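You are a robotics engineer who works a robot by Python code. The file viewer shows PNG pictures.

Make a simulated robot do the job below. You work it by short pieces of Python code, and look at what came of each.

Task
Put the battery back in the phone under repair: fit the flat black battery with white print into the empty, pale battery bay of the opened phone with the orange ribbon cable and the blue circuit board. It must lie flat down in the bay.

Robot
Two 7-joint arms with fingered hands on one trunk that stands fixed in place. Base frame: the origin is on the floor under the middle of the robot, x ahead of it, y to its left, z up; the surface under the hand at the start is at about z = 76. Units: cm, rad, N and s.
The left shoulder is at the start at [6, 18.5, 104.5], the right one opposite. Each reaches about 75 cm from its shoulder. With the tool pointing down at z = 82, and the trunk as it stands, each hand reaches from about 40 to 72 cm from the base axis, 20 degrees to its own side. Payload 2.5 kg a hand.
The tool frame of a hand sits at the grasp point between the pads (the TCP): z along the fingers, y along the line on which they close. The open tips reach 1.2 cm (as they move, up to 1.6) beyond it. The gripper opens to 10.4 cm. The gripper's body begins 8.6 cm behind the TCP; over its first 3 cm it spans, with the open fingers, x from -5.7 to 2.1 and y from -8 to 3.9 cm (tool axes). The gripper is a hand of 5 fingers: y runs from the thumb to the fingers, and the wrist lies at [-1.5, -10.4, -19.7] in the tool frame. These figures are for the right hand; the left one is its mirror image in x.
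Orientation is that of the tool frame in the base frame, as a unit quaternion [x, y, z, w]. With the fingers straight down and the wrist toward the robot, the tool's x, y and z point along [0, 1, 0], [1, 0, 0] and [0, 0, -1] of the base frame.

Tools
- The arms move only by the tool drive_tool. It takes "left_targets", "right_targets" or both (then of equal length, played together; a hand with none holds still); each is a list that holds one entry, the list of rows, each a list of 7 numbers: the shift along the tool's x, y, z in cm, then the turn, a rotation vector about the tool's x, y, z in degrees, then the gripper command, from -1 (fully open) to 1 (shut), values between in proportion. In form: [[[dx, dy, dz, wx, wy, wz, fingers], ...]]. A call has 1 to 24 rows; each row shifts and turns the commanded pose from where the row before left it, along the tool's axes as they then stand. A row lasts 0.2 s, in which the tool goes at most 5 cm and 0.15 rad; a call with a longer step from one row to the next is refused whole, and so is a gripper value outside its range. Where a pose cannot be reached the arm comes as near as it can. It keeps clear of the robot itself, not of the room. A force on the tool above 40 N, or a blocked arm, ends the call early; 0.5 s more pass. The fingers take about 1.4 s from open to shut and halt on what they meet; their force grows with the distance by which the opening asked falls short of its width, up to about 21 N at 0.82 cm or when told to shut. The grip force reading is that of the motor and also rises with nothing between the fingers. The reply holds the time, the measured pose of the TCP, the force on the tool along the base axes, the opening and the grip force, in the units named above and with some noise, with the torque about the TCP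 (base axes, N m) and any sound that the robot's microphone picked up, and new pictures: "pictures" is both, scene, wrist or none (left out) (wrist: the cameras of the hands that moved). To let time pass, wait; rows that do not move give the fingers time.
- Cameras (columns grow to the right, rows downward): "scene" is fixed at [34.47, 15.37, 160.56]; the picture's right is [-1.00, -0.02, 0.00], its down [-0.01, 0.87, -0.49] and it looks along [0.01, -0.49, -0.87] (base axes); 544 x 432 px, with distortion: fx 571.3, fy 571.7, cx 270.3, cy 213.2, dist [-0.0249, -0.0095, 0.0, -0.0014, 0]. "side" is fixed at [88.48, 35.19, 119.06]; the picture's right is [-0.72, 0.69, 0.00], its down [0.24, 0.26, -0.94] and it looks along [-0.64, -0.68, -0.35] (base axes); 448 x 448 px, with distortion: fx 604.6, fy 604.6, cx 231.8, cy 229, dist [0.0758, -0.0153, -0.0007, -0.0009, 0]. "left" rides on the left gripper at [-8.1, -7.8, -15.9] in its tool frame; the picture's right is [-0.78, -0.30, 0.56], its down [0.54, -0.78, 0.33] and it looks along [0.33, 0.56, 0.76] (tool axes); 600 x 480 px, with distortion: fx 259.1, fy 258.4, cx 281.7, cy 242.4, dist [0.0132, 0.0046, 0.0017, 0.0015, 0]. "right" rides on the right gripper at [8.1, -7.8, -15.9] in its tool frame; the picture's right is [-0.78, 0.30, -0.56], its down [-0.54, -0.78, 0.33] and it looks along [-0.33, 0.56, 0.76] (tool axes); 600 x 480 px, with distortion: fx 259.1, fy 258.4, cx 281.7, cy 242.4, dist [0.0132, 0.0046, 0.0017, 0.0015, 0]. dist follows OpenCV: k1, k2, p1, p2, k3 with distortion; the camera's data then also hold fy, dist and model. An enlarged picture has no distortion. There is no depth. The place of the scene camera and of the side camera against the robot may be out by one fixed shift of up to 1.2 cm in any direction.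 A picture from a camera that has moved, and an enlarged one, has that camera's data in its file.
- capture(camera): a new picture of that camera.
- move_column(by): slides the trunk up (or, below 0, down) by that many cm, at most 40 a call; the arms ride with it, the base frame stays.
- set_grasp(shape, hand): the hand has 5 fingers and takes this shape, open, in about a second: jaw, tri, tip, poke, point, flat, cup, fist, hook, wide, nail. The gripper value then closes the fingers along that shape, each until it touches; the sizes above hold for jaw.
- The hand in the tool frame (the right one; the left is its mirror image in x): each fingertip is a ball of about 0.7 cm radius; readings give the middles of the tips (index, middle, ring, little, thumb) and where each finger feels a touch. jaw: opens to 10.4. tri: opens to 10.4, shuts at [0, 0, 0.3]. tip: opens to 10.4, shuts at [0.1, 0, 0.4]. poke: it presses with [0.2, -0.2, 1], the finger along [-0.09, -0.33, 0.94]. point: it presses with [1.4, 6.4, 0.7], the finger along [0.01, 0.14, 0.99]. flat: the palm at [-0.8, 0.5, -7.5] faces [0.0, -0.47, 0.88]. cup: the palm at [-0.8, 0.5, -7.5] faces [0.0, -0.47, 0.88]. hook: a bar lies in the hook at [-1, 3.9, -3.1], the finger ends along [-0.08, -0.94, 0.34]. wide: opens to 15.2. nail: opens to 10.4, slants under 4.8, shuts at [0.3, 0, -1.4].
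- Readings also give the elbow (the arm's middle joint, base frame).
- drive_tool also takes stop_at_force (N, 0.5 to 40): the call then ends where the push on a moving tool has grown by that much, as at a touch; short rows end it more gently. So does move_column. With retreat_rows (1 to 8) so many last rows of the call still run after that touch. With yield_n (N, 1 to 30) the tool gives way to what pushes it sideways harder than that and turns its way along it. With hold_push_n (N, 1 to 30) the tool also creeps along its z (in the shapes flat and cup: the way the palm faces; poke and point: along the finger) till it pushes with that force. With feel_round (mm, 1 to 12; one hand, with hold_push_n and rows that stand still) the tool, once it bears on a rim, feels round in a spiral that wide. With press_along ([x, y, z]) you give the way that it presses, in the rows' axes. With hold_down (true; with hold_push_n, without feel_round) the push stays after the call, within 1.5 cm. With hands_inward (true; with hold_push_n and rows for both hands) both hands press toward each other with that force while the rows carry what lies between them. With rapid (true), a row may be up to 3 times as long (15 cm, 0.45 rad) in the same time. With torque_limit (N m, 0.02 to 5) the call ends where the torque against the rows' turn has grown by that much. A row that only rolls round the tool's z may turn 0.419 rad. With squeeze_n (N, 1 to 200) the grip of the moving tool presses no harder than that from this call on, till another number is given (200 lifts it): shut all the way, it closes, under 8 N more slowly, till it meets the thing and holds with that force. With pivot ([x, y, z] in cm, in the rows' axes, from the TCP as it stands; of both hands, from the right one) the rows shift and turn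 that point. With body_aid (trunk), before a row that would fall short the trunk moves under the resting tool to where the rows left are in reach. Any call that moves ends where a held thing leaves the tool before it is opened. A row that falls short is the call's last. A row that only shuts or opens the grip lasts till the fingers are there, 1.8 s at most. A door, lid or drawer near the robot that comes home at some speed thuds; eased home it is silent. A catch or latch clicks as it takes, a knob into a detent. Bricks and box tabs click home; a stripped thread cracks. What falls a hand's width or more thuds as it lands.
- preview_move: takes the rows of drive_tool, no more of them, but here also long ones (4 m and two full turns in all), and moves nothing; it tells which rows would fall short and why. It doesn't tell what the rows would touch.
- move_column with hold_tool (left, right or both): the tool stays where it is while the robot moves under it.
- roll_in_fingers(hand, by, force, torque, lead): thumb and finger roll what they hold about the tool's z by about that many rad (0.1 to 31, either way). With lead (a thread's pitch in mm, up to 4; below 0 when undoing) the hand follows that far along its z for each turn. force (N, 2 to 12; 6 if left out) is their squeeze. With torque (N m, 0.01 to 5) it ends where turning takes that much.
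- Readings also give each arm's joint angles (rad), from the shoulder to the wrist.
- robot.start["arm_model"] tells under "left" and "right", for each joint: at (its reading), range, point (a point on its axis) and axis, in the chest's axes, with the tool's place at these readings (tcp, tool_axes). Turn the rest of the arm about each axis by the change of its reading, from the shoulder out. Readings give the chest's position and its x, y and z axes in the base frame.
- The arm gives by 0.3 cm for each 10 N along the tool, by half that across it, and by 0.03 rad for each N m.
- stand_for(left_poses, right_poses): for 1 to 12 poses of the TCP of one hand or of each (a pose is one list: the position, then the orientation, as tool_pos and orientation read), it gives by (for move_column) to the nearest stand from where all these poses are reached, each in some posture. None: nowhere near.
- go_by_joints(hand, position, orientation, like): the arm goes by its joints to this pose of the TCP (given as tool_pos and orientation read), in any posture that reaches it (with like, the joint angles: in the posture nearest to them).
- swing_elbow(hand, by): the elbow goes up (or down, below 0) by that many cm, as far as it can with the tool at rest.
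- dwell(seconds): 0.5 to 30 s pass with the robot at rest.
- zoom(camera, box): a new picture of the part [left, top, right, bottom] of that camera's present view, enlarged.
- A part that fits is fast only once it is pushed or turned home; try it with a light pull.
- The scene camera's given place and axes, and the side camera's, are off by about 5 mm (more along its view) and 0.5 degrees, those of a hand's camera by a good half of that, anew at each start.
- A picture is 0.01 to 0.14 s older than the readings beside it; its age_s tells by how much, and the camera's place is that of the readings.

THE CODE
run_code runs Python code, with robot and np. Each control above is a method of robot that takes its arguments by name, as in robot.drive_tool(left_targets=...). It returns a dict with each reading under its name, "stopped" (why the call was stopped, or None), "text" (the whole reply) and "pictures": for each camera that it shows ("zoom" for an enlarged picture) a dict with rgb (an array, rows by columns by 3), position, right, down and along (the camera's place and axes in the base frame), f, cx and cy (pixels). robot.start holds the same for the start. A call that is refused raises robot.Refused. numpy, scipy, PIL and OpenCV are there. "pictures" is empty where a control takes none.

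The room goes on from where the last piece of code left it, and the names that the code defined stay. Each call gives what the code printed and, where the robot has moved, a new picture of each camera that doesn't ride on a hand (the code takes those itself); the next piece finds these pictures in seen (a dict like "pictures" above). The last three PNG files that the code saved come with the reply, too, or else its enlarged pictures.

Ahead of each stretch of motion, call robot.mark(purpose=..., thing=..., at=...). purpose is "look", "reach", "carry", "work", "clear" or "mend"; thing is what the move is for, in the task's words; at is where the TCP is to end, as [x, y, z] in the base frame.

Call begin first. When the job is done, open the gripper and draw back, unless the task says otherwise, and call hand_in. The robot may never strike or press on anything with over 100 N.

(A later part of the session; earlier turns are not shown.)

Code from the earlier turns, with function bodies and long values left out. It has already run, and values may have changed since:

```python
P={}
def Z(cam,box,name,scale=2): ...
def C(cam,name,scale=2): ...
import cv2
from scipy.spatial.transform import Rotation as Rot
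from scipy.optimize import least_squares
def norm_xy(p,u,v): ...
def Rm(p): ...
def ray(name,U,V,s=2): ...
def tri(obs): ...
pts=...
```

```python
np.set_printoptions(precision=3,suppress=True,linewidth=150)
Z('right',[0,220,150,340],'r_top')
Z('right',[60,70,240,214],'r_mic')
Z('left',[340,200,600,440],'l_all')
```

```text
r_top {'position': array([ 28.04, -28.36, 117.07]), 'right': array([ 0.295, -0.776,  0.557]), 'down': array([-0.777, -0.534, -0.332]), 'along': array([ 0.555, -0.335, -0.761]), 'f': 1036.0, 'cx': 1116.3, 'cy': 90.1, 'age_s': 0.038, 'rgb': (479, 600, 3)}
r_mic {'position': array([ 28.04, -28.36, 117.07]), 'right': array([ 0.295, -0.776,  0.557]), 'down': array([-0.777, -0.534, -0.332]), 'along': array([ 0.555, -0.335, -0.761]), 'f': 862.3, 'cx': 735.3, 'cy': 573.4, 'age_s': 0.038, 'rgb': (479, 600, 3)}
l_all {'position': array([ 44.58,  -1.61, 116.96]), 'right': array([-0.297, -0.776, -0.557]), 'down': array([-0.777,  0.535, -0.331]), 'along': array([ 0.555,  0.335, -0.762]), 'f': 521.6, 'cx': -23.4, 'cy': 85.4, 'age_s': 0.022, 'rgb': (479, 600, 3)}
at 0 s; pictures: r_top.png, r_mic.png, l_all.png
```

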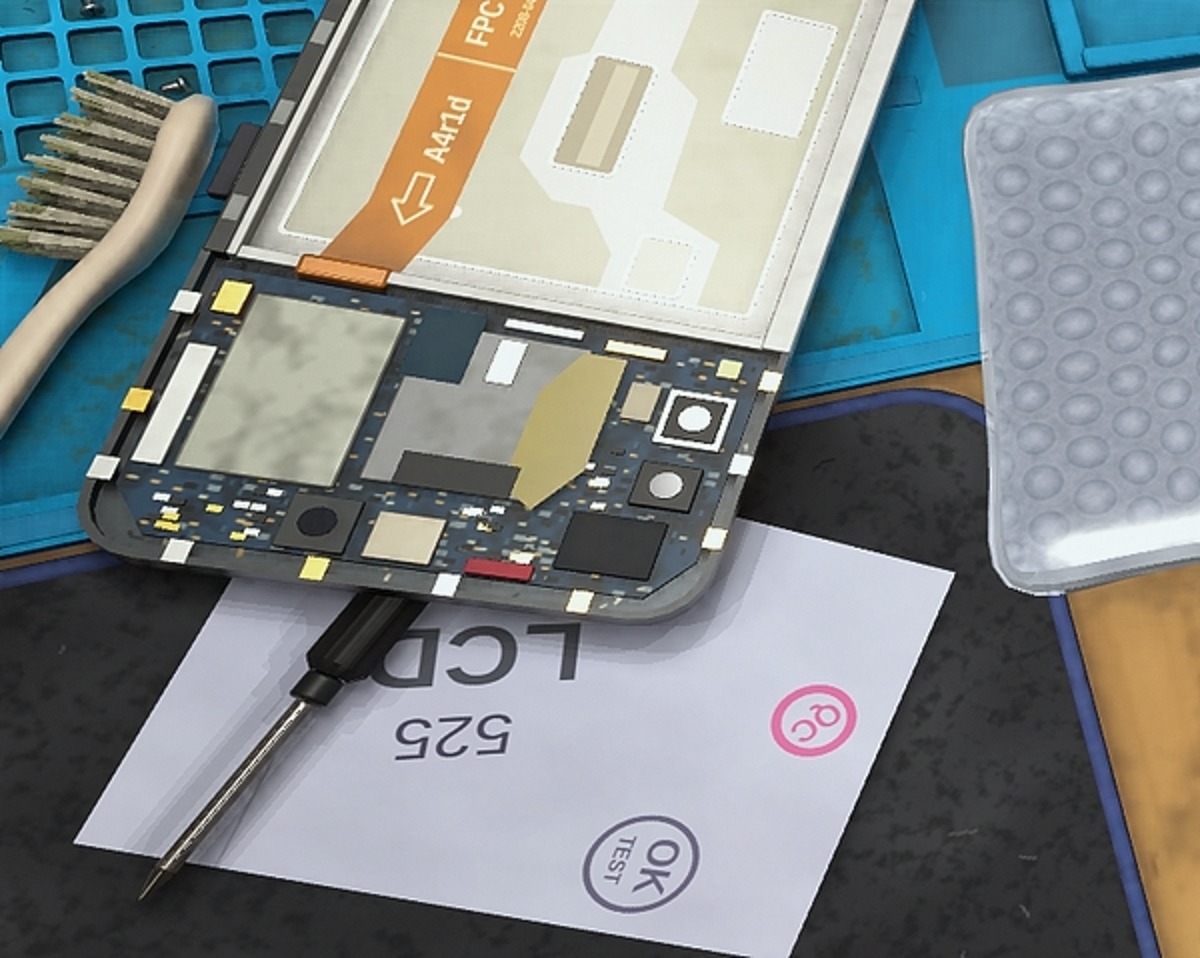

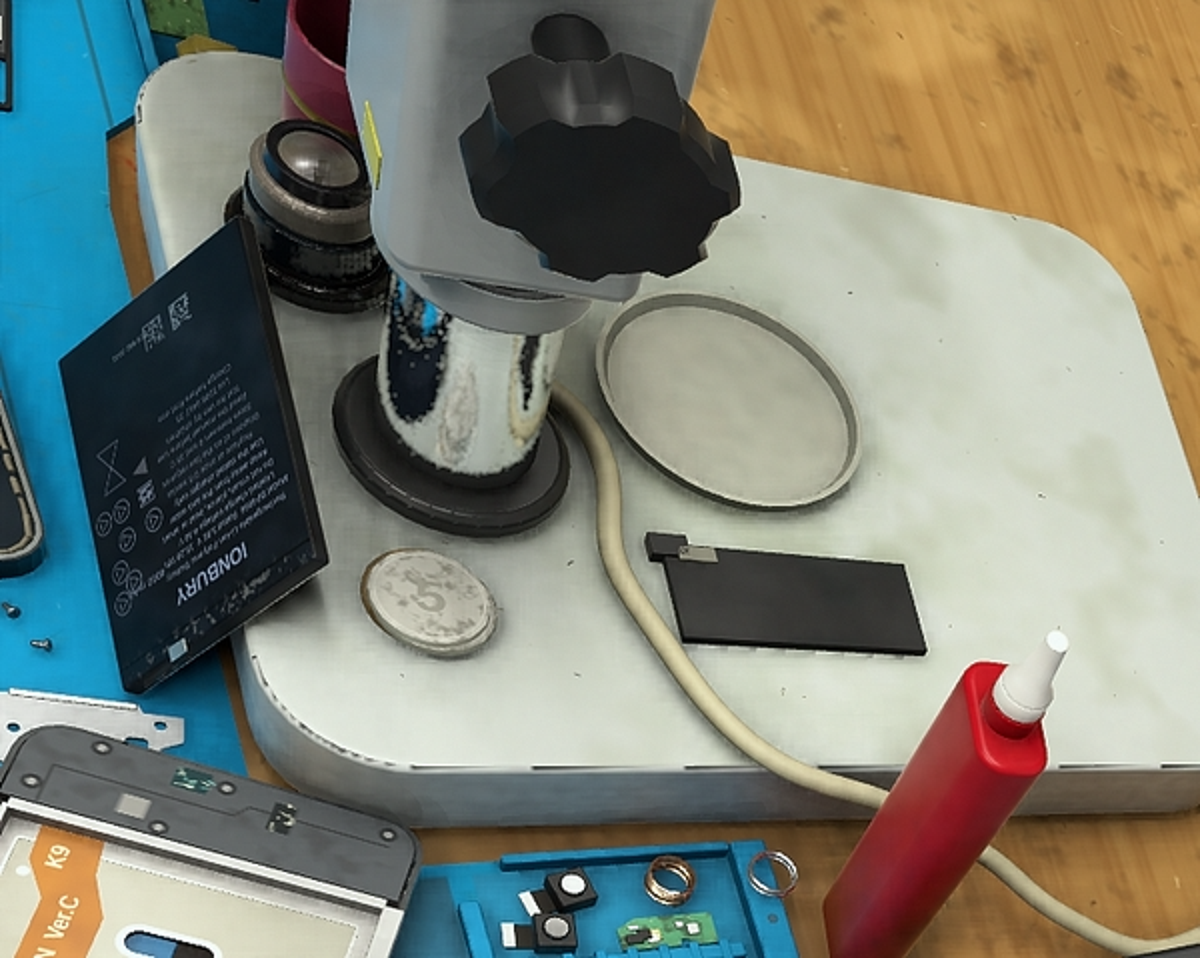

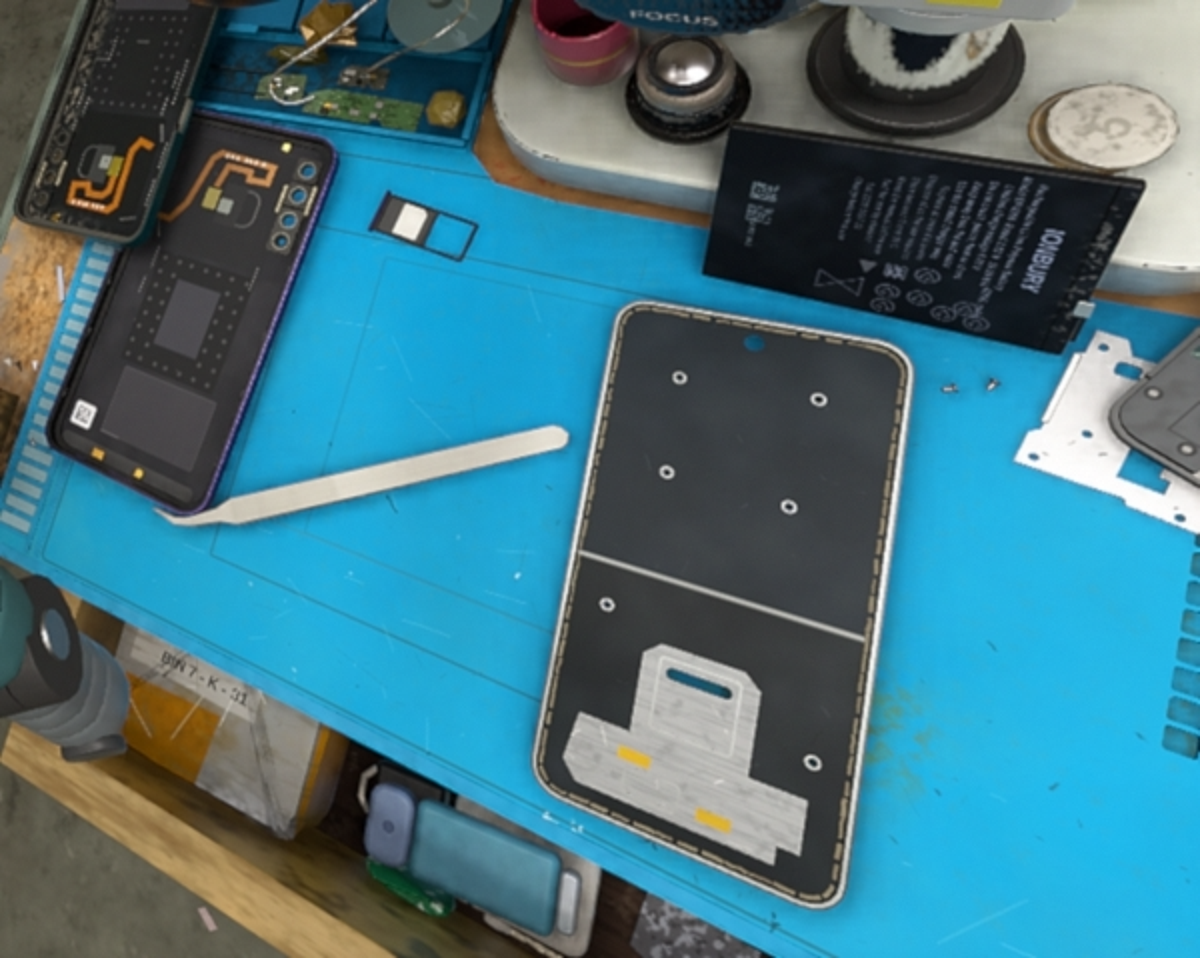

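```python
pts={
'scr1':[('s_bat',826,585),('d_bat',650,498),('l_bat',787,767),('r_ph',431,312)],
'scr2':[('s_bat',799,645),('d_bat',676,537),('l_bat',702,774),('r_ph',401,277)],
'h1':[('s_bat',857,408),('l_bat',1008,692),('r_ph',550,393)],
'h2':[('s_bat',969,529),('d_bat',722,408),('l_bat',973,866),('r_ph',403,394)],
'h3':[('s_bat',964,620),('d_bat',796,452),('l_bat',868,910),('r_ph',334,356)],
'h4':[('s_ph',293,751),('d_ph',496,631),('l_all',1180,518),('r_ph',320,478)],
'c1':[('s_bat',699,840),('d_bat',777,656),('l_bat',438,797),('r_ph',289,146)],
'c2':[('d_bat',800,848),('l_bat',161,753),('r_ph',233,3)],
'c0':[('s_bat',538,859),('d_bat',659,752),('l_bat',310,683),('r_ph',351,79)],
'p1':[('s_bat',869,65),('r_ph',777,502)],
'p2':[('s_bat',919,258),('d_bat',470,259),('r_ph',616,455)],
'p3':[('s_bat',1026,281),('d_bat',581,222),('r_ph',548,494)],
'p4':[('s_bat',951,404),('d_bat',619,316),('l_bat',1107,783),('r_ph',491,415)],
'p5':[('s_bat',1048,431),('d_bat',722,285),('l_bat',1173,895),('r_ph',422,448)],
'dot':[('s_ph',314,639),('d_ph',423,551),('r_ph',412,538)],
'arrow':[('s_ph',648,483),('d_ph',559,327),('r_top',404,226)],
'QC':[('s_ph',859,67),('d_ph',378,112),('r_top',814,720)],
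'OK':[('s_ph',997,106),('d_ph',513,84),('r_top',641,864)],
'pap1':[('s_ph',709,48),('d_ph',246,163),('r_top',954,573)],
'cam3':[('s_ph',878,373),('d_ph',657,179),('r_top',317,523)],
'cam1':[('s_ph',696,224),('d_ph',401,181),('r_top',694,418)],
}
camof={'s':'scene','d':'side','l':'left','r':'right'}
names=['scene','side','left','right']
def proj_p(p,X,dR=None,dt=None):
    R=Rm(p); o=np.array(p['position'])
    if dR is not None: R=Rot.from_rotvec(dR).as_matrix()@R; o=o+dt
    c=(np.asarray(X)-o)@R
    x,y=c[...,0]/c[...,2],c[...,1]/c[...,2]
    if p.get('dist') is not None:
        k1,k2,p1,p2,k3=p['dist']; r2=x*x+y*y; k=1+k1*r2+k2*r2*r2+k3*r2**3
        x,y=x*k+2*p1*x*y+p2*(r2+2*x*x), y*k+p1*(r2+2*y*y)+2*p2*x*y
    return np.stack([p['f']*x+p['cx'],p.get('fy',p['f'])*y+p['cy']],-1)
keys=list(pts)
X0=np.array([tri(pts[k])[0] for k in keys])
def res(v):
    cp=v[:24].reshape(4,6); sh=v[24:27]; X=v[27:].reshape(-1,3); r=[]
    for k,x in zip(keys,X):
        for n,U,V in pts[k]:
            i=names.index(camof[n[0]])
            uv=proj_p(P[n],x,cp[i,:3],cp[i,3:]+(sh if i<2 else 0))
            r+=list(((uv+.5)*2-.5-[U,V])/1.5)
    for i in range(4):
        r+=list(cp[i,:3]/np.radians(0.35 if i<2 else 0.25))+list(cp[i,3:]/(0.45 if i<2 else 0.22))
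    r+=list(sh/0.55)
    return np.array(r)
s=least_squares(res,np.r_[np.zeros(27),X0.ravel()])
cp=s.x[:24].reshape(4,6); sh=s.x[24:27]
print(np.degrees(cp[:,:3]),cp[:,3:],sh,s.cost)
for k,x in zip(keys,s.x[27:].reshape(-1,3)): print(k,x)
print(np.round(s.fun[:-27]*1.5,1))
cov=np.linalg.inv(s.jac.T@s.jac); print(np.sqrt(np.diag(cov))[27:33])
```

```text
[[ 0.226  0.328 -0.38 ]
 [-0.159 -0.087  0.049]
 [-0.014 -0.042  0.122]
 [-0.033  0.015 -0.   ]] [[-0.431 -0.199 -0.071]
 [ 0.106  0.12   0.076]
 [ 0.059 -0.037 -0.07 ]
 [ 0.019  0.056  0.069]] [-0.486 -0.119  0.007] 19.50822397080541
scr1 [ 47.646 -11.356  76.06 ]
scr2 [ 47.967 -10.508  76.081]
h1 [ 47.449 -13.94   76.046]
h2 [ 45.726 -12.176  76.035]
h3 [ 45.691 -10.875  76.028]
h4 [ 43.3   -12.367  76.022]
c1 [49.006 -7.619 76.467]
c2 [51.147 -4.946 76.47 ]
c0 [51.154 -7.278 76.472]
p1 [ 47.564 -18.773  76.996]
p2 [ 46.629 -15.902  76.844]
p3 [ 45.075 -15.564  76.86 ]
p4 [ 46.013 -13.767  76.741]
p5 [ 44.623 -13.385  76.738]
dot [ 43.004 -14.357  76.414]
arrow [ 36.96  -17.441  76.699]
QC [ 33.078 -26.384  76.035]
OK [ 30.335 -25.604  75.935]
pap1 [ 36.016 -26.794  75.906]
cam3 [ 32.663 -19.456  77.156]
cam1 [ 36.15  -22.384  77.294]
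[ 0.8 -1.1  0.2  0.3 -0.6 -0.2 -0.1 -0.4 -0.9 -2.6  1.3  1.3  0.2  0.  -1.  -0.7 -0.  -0.5 -0.3  0.3 -0.   0.1 -0.5  0.2  0.4  0.1  0.4 -0.5 -0.3
  0.2 -0.2 -0.5  0.1 -0.1 -0.5  0.4  0.1  0.4  0.2  0.2  0.  -0.3 -0.3 -0.4  0.   0.3 -0.3 -0.2  0.4 -0.  -0.1 -0.1  0.   0.3 -0.5 -0.2 -0.5  0.3
 -0.3  0.5  0.7  3.9 -1.7 -1.2  1.1  0.2  1.3 -0.1  0.2  0.1  0.3 -0.2 -0.1 -0.4  0.5  0.2  0.2 -0.2 -0.  -0.1 -0.1  0.  -0.3  0.   0.   0.  -0.1
 -0.1 -0.1  0.3  0.2 -0.1 -0.3  0.2  0.   0.4  0.6 -0.5 -0.8 -0.1  0.2  0.9 -0.3 -0.4  0.4  0.1 -0.9 -2.9  2.7  1.3  0.2 -0.6 -0.6  0.1 -0.  -0.1
 -0.1  0.4  0.8  0.6 -0.3 -0.2  0.3 -0.3  0.7  1.8 -1.1 -0.8  0.3  0.2  0.3 -0.3 -0.6  0.2 -0.4 -0.2  0.2  1.  -0.9 -0.5 -0.1  0.3]
[0.202 0.191 0.33  0.203 0.192 0.329]
at 0 s; pictures: none, as the robot has not moved
```

```python
CORR={'scene':(cp[0,:3],cp[0,3:]+sh),'side':(cp[1,:3],cp[1,3:]+sh)}
# hand cams: correction in camera's own frame
HC={}
for i,c in ((2,'left'),(3,'right')):
    R=Rm(robot.start['pictures'][c]); HC[c]=(R.T@cp[i,:3],R.T@cp[i,3:])
def campose(name):
    p=P[name]; c=camof[name[0]]; R=Rm(p); o=np.array(p['position'],float)
    if c in CORR: dR,dt=CORR[c]
    else: dR,dt=R@HC[c][0],R@HC[c][1]
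    return Rot.from_rotvec(dR).as_matrix()@R,o+dt,dR,dt
def ray(name,U,V,s=2):
    p=P[name]; x,y=norm_xy(p,(U+.5)/s-.5,(V+.5)/s-.5); R,o,_,_=campose(name)
    d=R@np.array([x,y,1]); return o,d/np.linalg.norm(d)
def proj(name,X,s=2):
    _,_,dR,dt=campose(name); return (proj_p(P[name],X,dR,dt)+.5)*s-.5
def onplane(name,U,V,p0,n=(0,0,1)):
    o,d=ray(name,U,V); n=np.array(n,float)
    if np.isscalar(p0): p0=np.array([0,0,p0])
    return o+d*((p0-o)@n)/(d@n)
Z('scene',[180,268,230,328],'s_b14')
Z('scene',[215,248,275,308],'s_b23')
Z('right',[20,175,130,280],'r_bay')
```

```text
s_b14 {'position': array([ 34.47,  15.37, 160.56]), 'right': array([-1.   , -0.016,  0.   ]), 'down': array([-0.014,  0.873, -0.487]), 'along': array([ 0.008, -0.487, -0.874]), 'f': 4136.6, 'cx': 744.8, 'cy': -396.4, 'age_s': 0.029, 'rgb': (435, 544, 3)}
s_b23 {'position': array([ 34.47,  15.37, 160.56]), 'right': array([-1.   , -0.016,  0.   ]), 'down': array([-0.014,  0.873, -0.487]), 'along': array([ 0.008, -0.487, -0.874]), 'f': 4142.2, 'cx': 455.3, 'cy': -252.1, 'age_s': 0.029, 'rgb': (435, 544, 3)}
r_bay {'position': array([ 28.04, -28.36, 117.07]), 'right': array([ 0.295, -0.776,  0.557]), 'down': array([-0.777, -0.534, -0.332]), 'along': array([ 0.555, -0.335, -0.761]), 'f': 1182.4, 'cx': 1234.6, 'cy': 308.0, 'age_s': 0.038, 'rgb': (479, 600, 3)}
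at 0 s; pictures: s_b14.png, s_b23.png, r_bay.png
```

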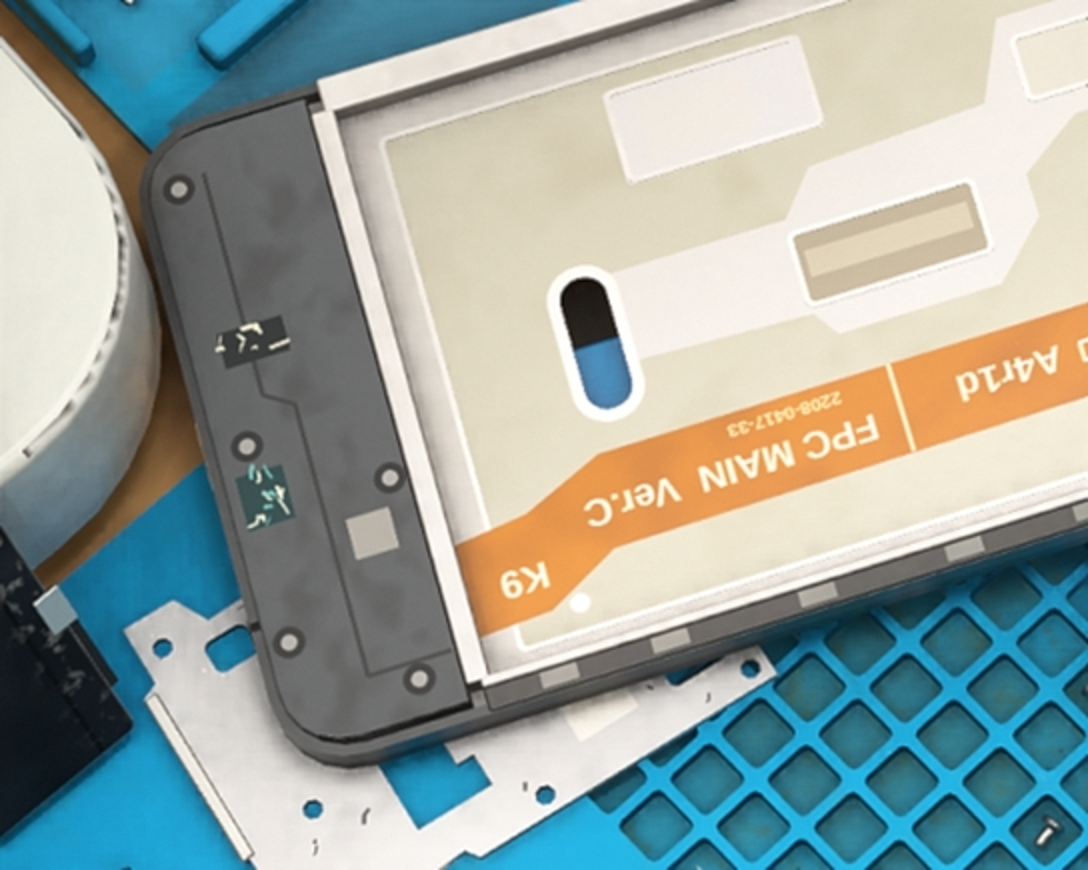

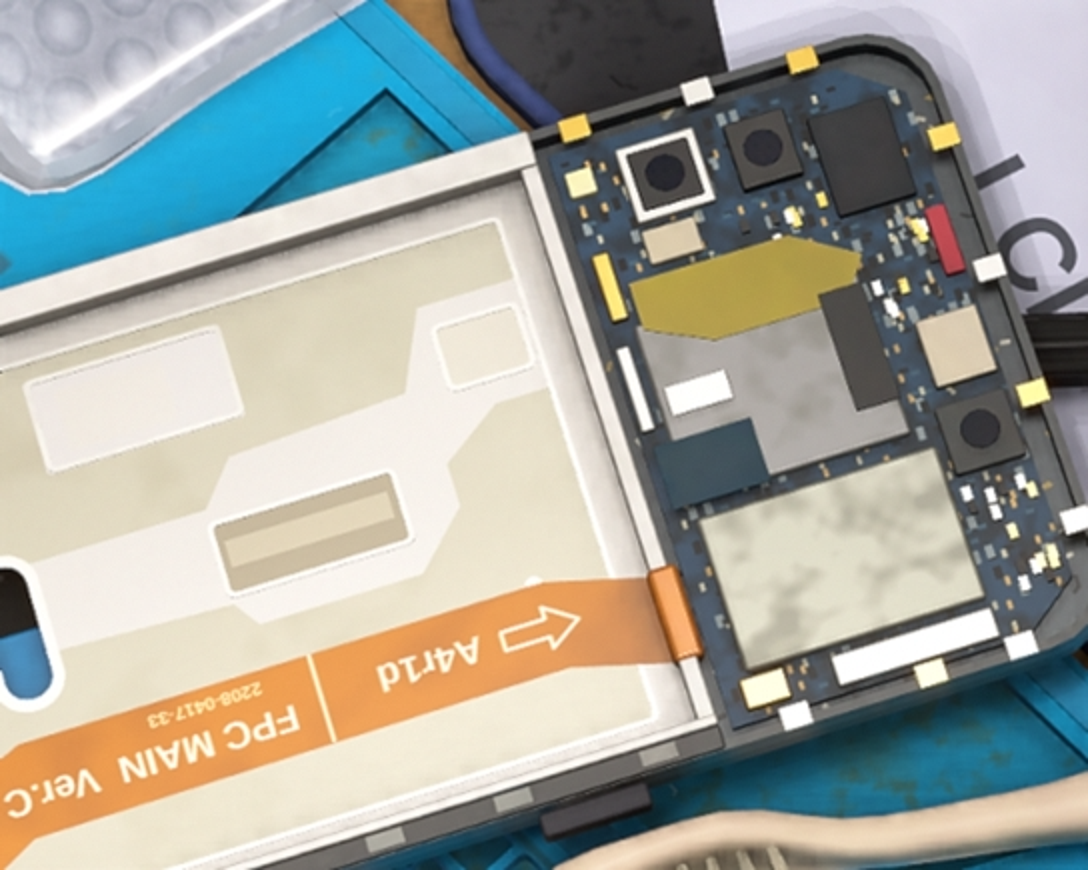

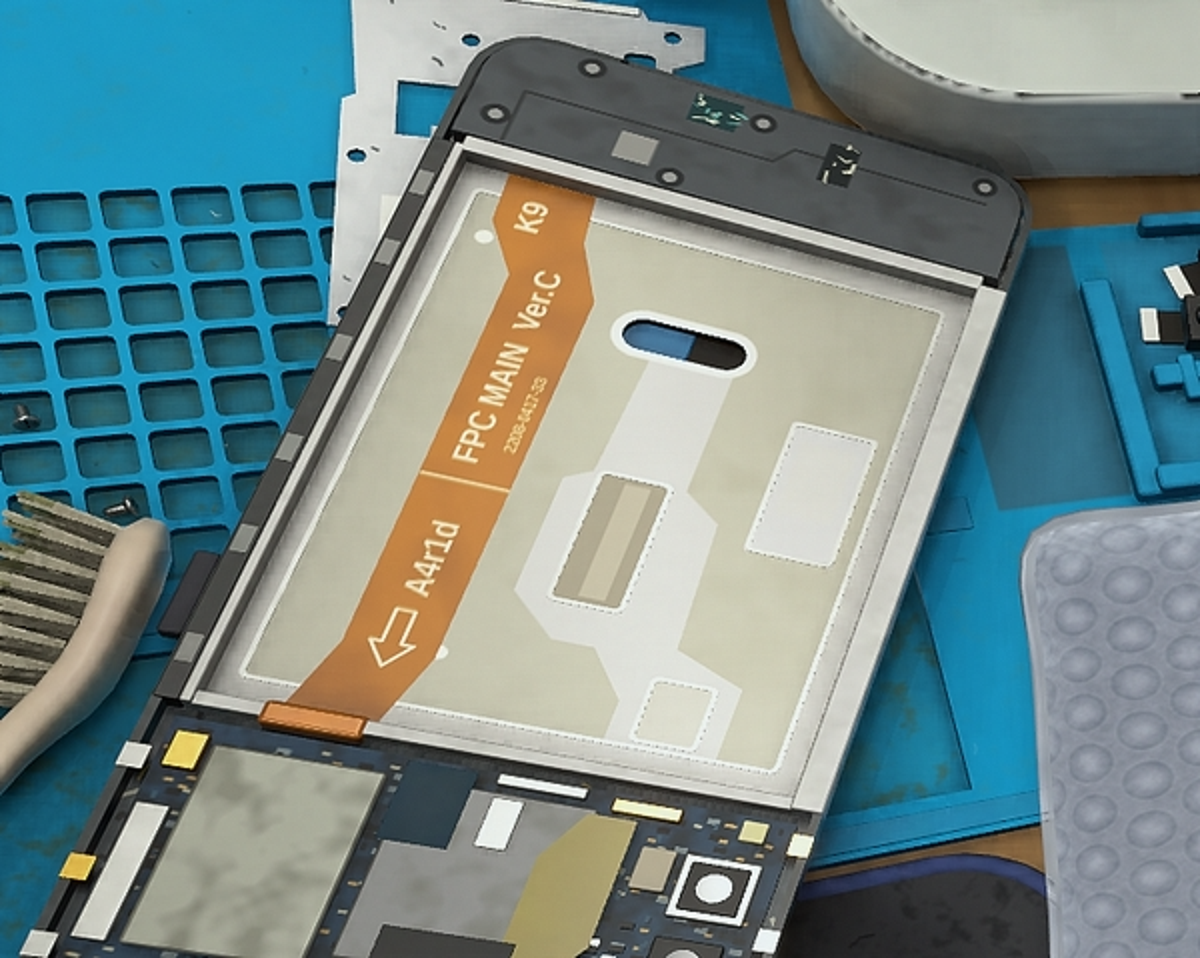

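```python
q={
'b1':[('s_b14',329,111),('r_bay',977,287)],
'b2':[('s_b23',522,170),('r_bay',796,798)],
'b3':[('s_b23',697,718),('r_bay',199,692)],
'b4':[('s_b14',484,679),('r_bay',465,149)],
'o1':[('s_b14',318,80),('r_bay',1005,292)],
'o2':[('s_b23',526,133),('r_bay',823,815),('d_ph',320,199)],
'f1':[('s_b14',383,140),('r_bay',943,313)],
'f2':[('s_b23',499,219),('r_bay',774,772)],
'f3':[('s_b23',656,720),('r_bay',241,677)],
'f4':[('s_b14',523,650),('r_bay',475,190)],
'dot':[('s_b14',580,602),('r_bay',484,236),('d_ph',423,551)],
'arrow':[('s_b23',580,618),('r_bay',380,668),('d_ph',559,327)],
'rib1':[('s_b23',649,571),('r_bay',367,718)],
'rib2':[('s_b23',676,659),('r_bay',265,702)],
'A':[('s_bat',636,176),('d_bat',287,60),('l_bat',1091,378),('r_mic',317,558)],
'B':[('s_bat',833,468),('d_bat',558,432),('l_bat',923,707),('r_mic',124,688)],
'C':[('d_bat',477,873),('l_bat',207,545),('r_mic',59,361)],
'D':[('s_bat',128,577),('d_bat',165,460),('l_bat',262,254),('r_mic',238,218)],
'conn':[('s_bat',777,380),('l_bat',970,617),('r_mic',177,650)],
'tri1':[('s_bat',594,523),('l_bat',656,549),('r_mic',154,518),('d_bat',441,464)],
'tri2':[('s_bat',603,627),('l_bat',566,608),('r_mic',104,523),('d_bat',505,596)],
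'X':[('s_bat',521,654),('l_bat',480,563),('r_mic',111,467),('d_bat',463,618)],
'qr1':[('l_bat',331,381),('r_mic',179,311),('d_bat',296,541)],
'coin':[('l_bat',1026,250),('r_mic',436,598),('d_bat',92,218)],
}
Q={}
for k,o in q.items():
    Q[k],e=tri(o); print(k,Q[k],e)
for a,b in ['AB','BC','CD','DA',('b1','b2'),('b2','b3'),('b3','b4'),('b4','b1')]:
    print(a,b,np.linalg.norm(Q[a]-Q[b]))
def fitplane(X):
    X=np.array(X);c=X.mean(0);n=np.linalg.svd(X-c)[2][2];n*=np.sign(n[2]);return c,n,(X-c)@n
print(fitplane([Q[k] for k in ['b1','b2','b3','b4']]))
print(fitplane([Q[k] for k in ['f1','f2','f3','f4','dot','arrow']]))
print(fitplane([Q[k] for k in ['A','B','C','D','tri1','tri2','X','qr1']]))
```

```text
b1 [ 46.007 -19.68   77.009] [0.005 0.005]
b2 [ 37.721 -22.44   77.201] [0.021 0.021]
b3 [ 35.648 -16.203  76.912] [0.001 0.001]
b4 [ 43.954 -13.431  76.605] [0.011 0.011]
o1 [ 46.154 -20.029  77.048] [0.001 0.001]
o2 [ 37.66  -22.846  77.307] [0.016 0.029 0.023]
f1 [ 45.462 -19.497  76.673] [0.015 0.015]
f2 [ 37.968 -21.965  76.943] [0.022 0.022]
f3 [ 36.1   -16.309  76.56 ] [0.006 0.006]
f4 [ 43.583 -13.829  76.375] [0.002 0.002]
dot [ 43.013 -14.353  76.417] [0.007 0.015 0.009]
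arrow [ 36.955 -17.437  76.71 ] [0.041 0.013 0.053]
rib1 [ 36.214 -17.822  77.04 ] [0.019 0.019]
rib2 [ 35.879 -16.837  76.985] [0.006 0.006]
A [ 49.85  -15.385  81.316] [0.022 0.059 0.037 0.083]
B [ 47.679 -13.021  76.198] [0.032 0.006 0.03  0.015]
C [53.724 -7.406 76.159] [0.029 0.039 0.011]
D [55.914 -9.738 81.334] [0.055 0.026 0.023 0.027]
conn [ 48.304 -13.731  77.794] [0.011 0.011 0.   ]
tri1 [ 50.638 -11.622  77.858] [0.015 0.011 0.019 0.007]
tri2 [ 50.614 -10.556  76.565] [0.013 0.013 0.015 0.009]
X [ 51.616 -10.029  77.034] [0.025 0.023 0.015 0.037]
qr1 [54.283 -9.655 79.586] [0.01  0.001 0.009]
coin [ 51.836 -16.78   79.367] [0.02  0.089 0.075]
A B 6.040973622760003
B C 8.251017259402488
C D 6.083743220465111
D A 8.285827732603096
b1 b2 8.736088992233578
b2 b3 6.578656812674746
b3 b4 8.761643881276141
b4 b1 6.590415091770019
(array([ 40.833, -17.939,  76.932]), array([0.01 , 0.059, 0.998]), array([ 0.028, -0.028,  0.028, -0.028]))
(array([ 40.513, -17.232,  76.613]), array([0.012, 0.061, 0.998]), array([-0.019,  0.009, -0.049,  0.007,  0.011,  0.041]))
(array([ 51.79 , -10.926,  78.256]), array([-0.579,  0.62 ,  0.529]), array([-0.024, -0.011, -0.046, -0.02 ,  0.024,  0.015,  0.01 ,  0.05 ]))
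at 0 s; pictures: none, as the robot has not moved
```

```python
Z('side',[90,230,230,448],'d_mic')
Z('left',[400,120,600,280],'l_mic')
Z('right',[40,0,200,128],'r_kn')
```

```text
d_mic {'position': array([ 88.48,  35.19, 119.06]), 'right': array([-0.725,  0.689,  0.   ]), 'down': array([ 0.243,  0.255, -0.936]), 'along': array([-0.645, -0.678, -0.352]), 'f': 1253.4, 'cx': 372.0, 'cy': -2.1, 'age_s': 0.054, 'rgb': (448, 448, 3)}
l_mic {'position': array([ 44.58,  -1.61, 116.96]), 'right': array([-0.297, -0.776, -0.557]), 'down': array([-0.777,  0.535, -0.331]), 'along': array([ 0.555,  0.335, -0.762]), 'f': 777.3, 'cx': -328.9, 'cy': 366.4, 'age_s': 0.022, 'rgb': (479, 600, 3)}
r_kn {'position': array([ 28.04, -28.36, 117.07]), 'right': array([ 0.295, -0.776,  0.557]), 'down': array([-0.777, -0.534, -0.332]), 'along': array([ 0.555, -0.335, -0.761]), 'f': 977.6, 'cx': 903.0, 'cy': 907.0, 'age_s': 0.038, 'rgb': (479, 600, 3)}
at 0 s; pictures: d_mic.png, l_mic.png, r_kn.png
```

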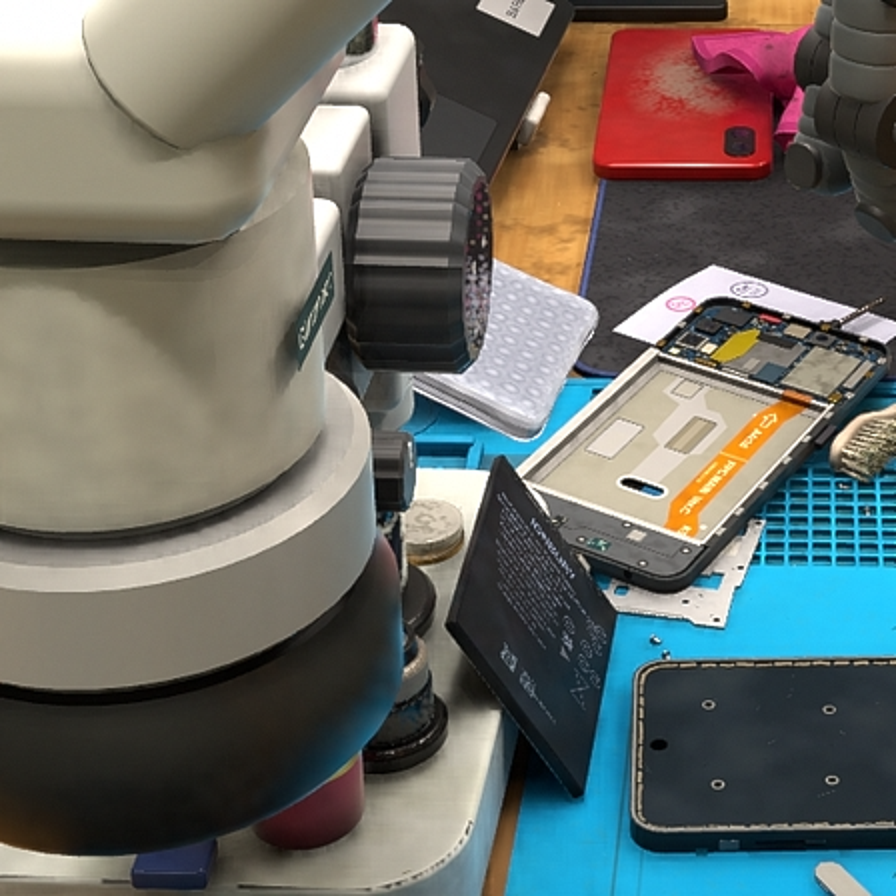

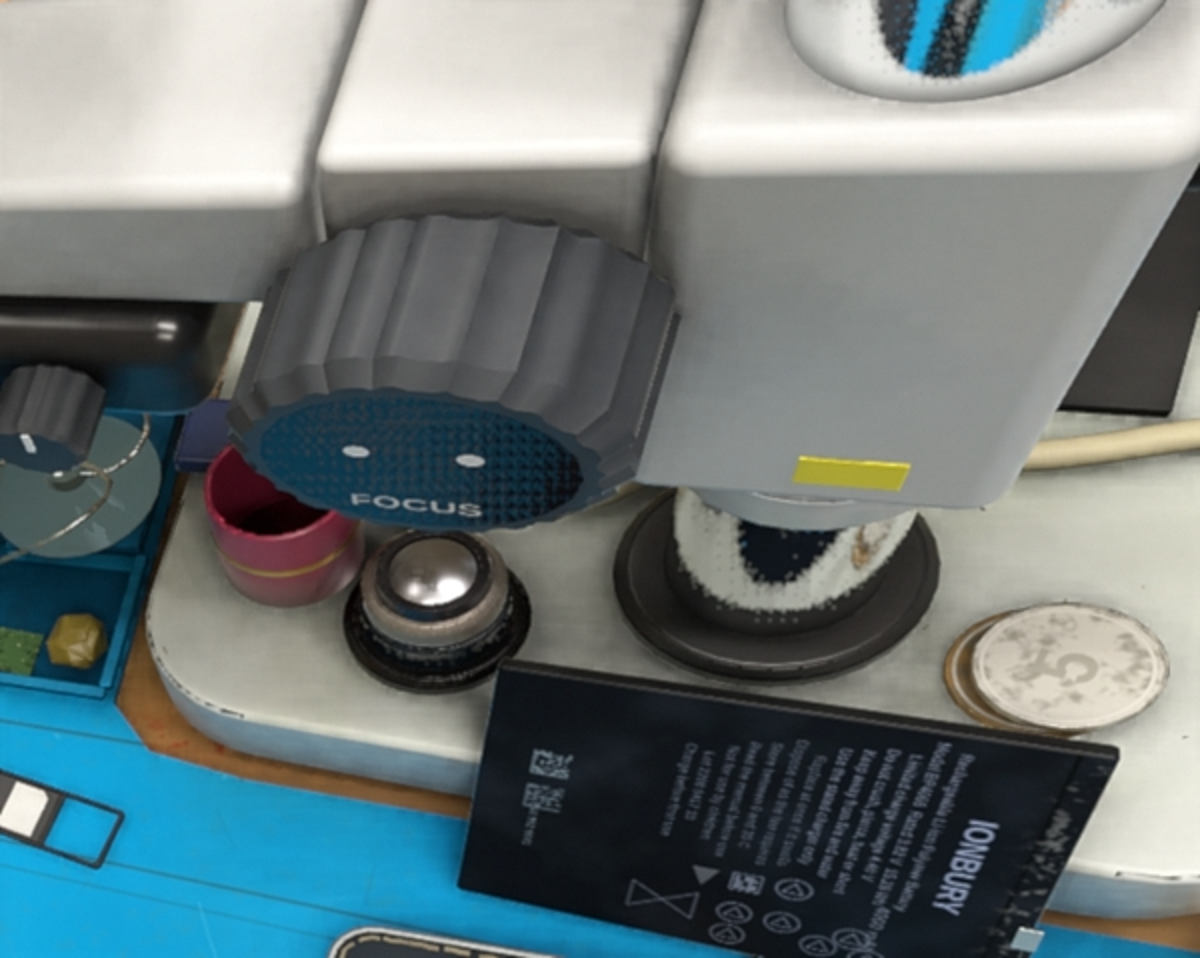

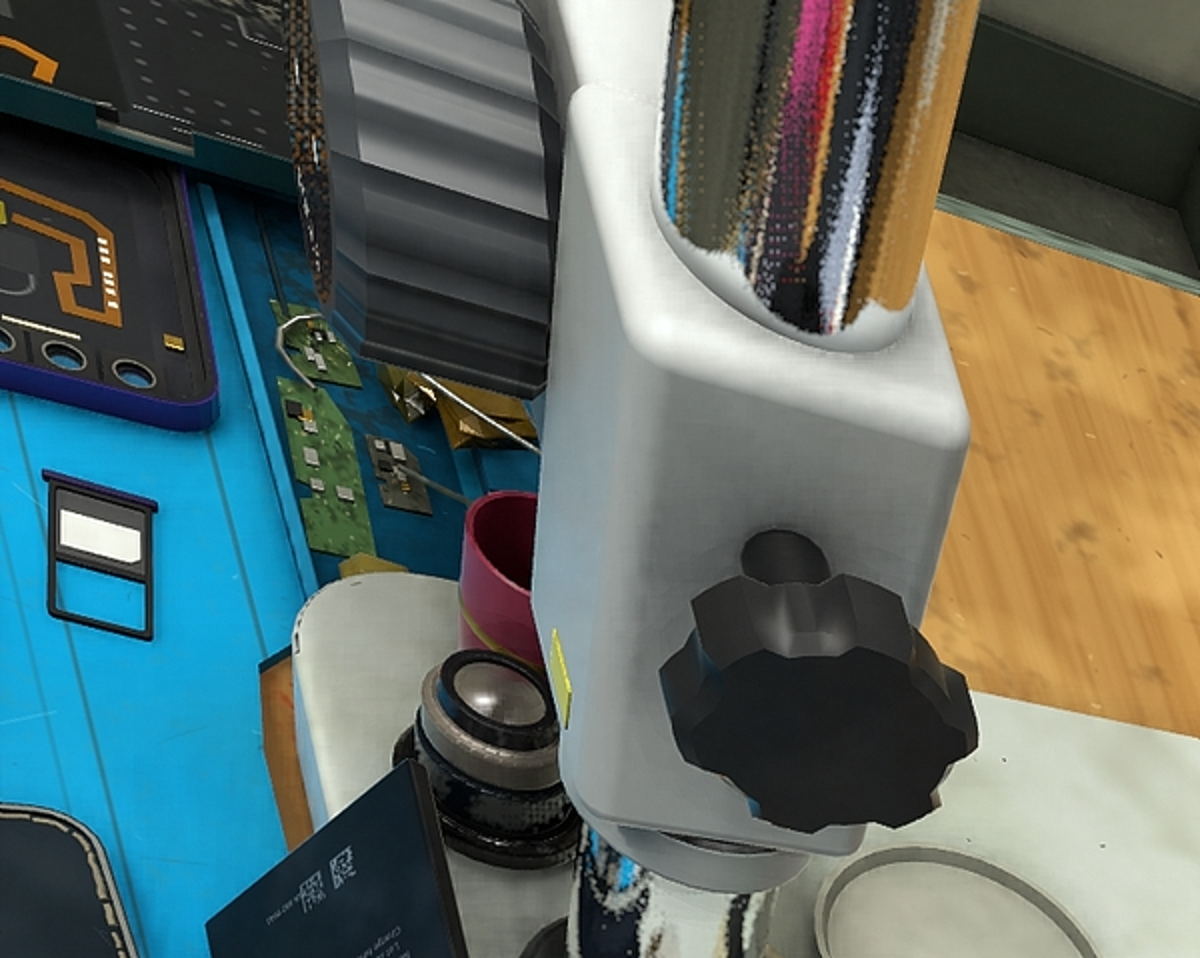

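```python
cB,nB,_=fitplane([Q[k] for k in ['A','B','C','D','tri1','tri2','X','qr1']])
uB=(Q['C']-Q['B'])+(Q['D']-Q['A']); uB-=nB*(uB@nB); uB/=np.linalg.norm(uB)
vB=np.cross(nB,uB); vB*=np.sign(vB[2])
cB=np.mean([Q[k] for k in 'ABCD'],0)
print(cB,uB,vB,nB)
def inB(X): return np.array([(X-cB)@uB,(X-cB)@vB,(X-cB)@nB])
ob={
'lens_top':[('l_mic',441,571),('r_kn',497,691)],
'label':[('l_mic',851,473),('r_kn',561,679)],
'knobface':[('l_mic',412,457),('d_mic',481,260)],
'base_mark':[('l_mic',1118,874),('r_mic',254,659),('s_bat',755,262)],
'base_mark2':[('l_mic',240,716),('r_kn',297,651),('d_mic',470,824)],
'Dback':[('d_bat',144,466),('r_mic',246,217),('l_bat',268,241)],
'Aback':[('s_bat',626,166),('r_mic',329,562),('l_bat',1089,358)],
'Bback':[('r_mic',136,695)],
}
for k,o in ob.items():
    if len(o)>1:
        X,e=tri(o); Q[k]=X; print(k,X,e,inB(X))
# base outline at its top level
for zt in (78.7,):
  for n,U,V in [('l_bat',0,338),('l_bat',225,385),('l_bat',1030,525),('l_bat',1120,533),('l_bat',1195,532),('s_bat',725,295),('s_bat',790,228),('s_bat',820,160),('s_bat',185,725),('s_bat',0,865)]:
    X=onplane(n,U,V,zt); print(n,U,V,X,inB(X))
for n,U,V in [('l_bat',0,386),('l_bat',220,427),('l_bat',1000,577),('l_bat',1120,592)]:
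    X=onplane(n,U,V,75.8); print('foot',X,inB(X))
for U,V in [(55,180),(180,285),(303,180)]:
    X=onplane('l_bat',U,V,79.0); print('lens foot',X,inB(X))
```

```text
[ 51.792 -11.388  78.752] [ 0.731  0.682 -0.   ] [ 0.361 -0.387  0.848] [-0.579  0.62   0.529]
lens_top [ 57.951 -10.015  82.042] [0.006 0.006] [ 5.439  4.485 -0.971]
label [ 53.927 -13.447  87.931] [0.015 0.015] [0.154 9.355 2.347]
knobface [55.715 -8.255 92.268] [0.06 0.06] [ 5.002 11.671  6.83 ]
base_mark [ 48.601 -15.113  78.703] [0.01  0.002 0.011] [-4.875  0.247 -0.491]
base_mark2 [58.528 -5.846 78.789] [0.008 0.001 0.009] [ 8.706  0.321 -0.44 ]
Dback [56.051 -9.884 81.317] [0.037 0.05  0.05 ] [ 4.14   3.134 -0.173]
Aback [ 50.049 -15.575  81.202] [0.024 0.021 0.012] [-4.131  3.069 -0.292]
l_bat 0 338 [57.544 -6.676 78.7  ] [ 7.42   0.211 -0.433]
l_bat 225 385 [55.191 -8.727 78.7  ] [ 4.301  0.155 -0.344]
l_bat 1030 525 [ 48.913 -14.694  78.7  ] [-4.36   0.195 -0.413]
l_bat 1120 533 [ 48.42  -15.302  78.7  ] [-5.136  0.252 -0.504]
l_bat 1195 532 [ 48.099 -15.856  78.7  ] [-5.748  0.351 -0.663]
s_bat 725 295 [ 48.983 -14.63   78.7  ] [-4.266  0.196 -0.414]
s_bat 790 228 [ 48.171 -15.624  78.7  ] [-5.537  0.287 -0.561]
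s_bat 820 160 [ 47.843 -16.639  78.7  ] [-6.47   0.561 -1.   ]
s_bat 185 725 [55.633 -8.486 78.7  ] [ 4.788  0.221 -0.45 ]
s_bat 0 865 [57.821 -6.575 78.7  ] [ 7.691  0.272 -0.53 ]
foot [57.766 -6.567 75.8  ] [ 7.658 -2.211 -2.03 ]
foot [55.418 -8.79  75.8  ] [ 4.424 -2.199 -2.05 ]
foot [ 48.795 -14.968  75.8  ] [-4.633 -2.202 -2.05 ]
foot [ 48.053 -15.813  75.8  ] [-5.752 -2.142 -2.145]
lens foot [59.34  -8.795 79.   ] [ 7.287  1.935 -2.627]
lens foot [56.812 -9.135 79.   ] [ 5.207  1.153 -1.376]
lens foot [ 57.355 -11.405  79.   ] [ 4.055  2.228 -3.098]
at 0 s; pictures: none, as the robot has not moved
```

```python
Z('scene',[185,0,325,112],'s_hand')
Z('side',[90,20,200,130],'d_hand')
Z('right',[220,180,400,400],'r_hand')
def Rq(q): return Rot.from_quat(q).as_matrix()
st=robot.start
tips=np.array(st['right_tool_pos'])+np.array(st['right_fingertips'])@Rq(st['right_orientation']).T
for n in ['s_hand','d_hand','r_hand']:
    im=cv2.imread(n+'.png'); R,o,_,_=campose(n)
    for t in tips:
        uv=proj(n,t); rad=0.7/((t-o)@R[:,2])*P[n]['f']*2
        cv2.circle(im,tuple(int(round(a)) for a in uv),int(rad),(0,0,255),1)
    cv2.imwrite(n+'.png',im)
```

```text
s_hand {'position': array([ 34.47,  15.37, 160.56]), 'right': array([-1.   , -0.016,  0.   ]), 'down': array([-0.014,  0.873, -0.487]), 'along': array([ 0.008, -0.487, -0.874]), 'f': 2204.6, 'cx': 330.7, 'cy': 825.7, 'age_s': 0.029, 'rgb': (435, 544, 3)}
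d_hand {'position': array([ 88.48,  35.19, 119.06]), 'right': array([-0.725,  0.689,  0.   ]), 'down': array([ 0.243,  0.255, -0.936]), 'along': array([-0.645, -0.678, -0.352]), 'f': 2476.7, 'cx': 576.8, 'cy': 849.2, 'age_s': 0.054, 'rgb': (448, 448, 3)}
r_hand {'position': array([ 28.04, -28.36, 117.07]), 'right': array([ 0.295, -0.776,  0.557]), 'down': array([-0.777, -0.534, -0.332]), 'along': array([ 0.555, -0.335, -0.761]), 'f': 565.7, 'cx': 238.9, 'cy': 136.7, 'age_s': 0.038, 'rgb': (479, 600, 3)}
at 0 s; pictures: s_hand.png, d_hand.png, r_hand.png
```

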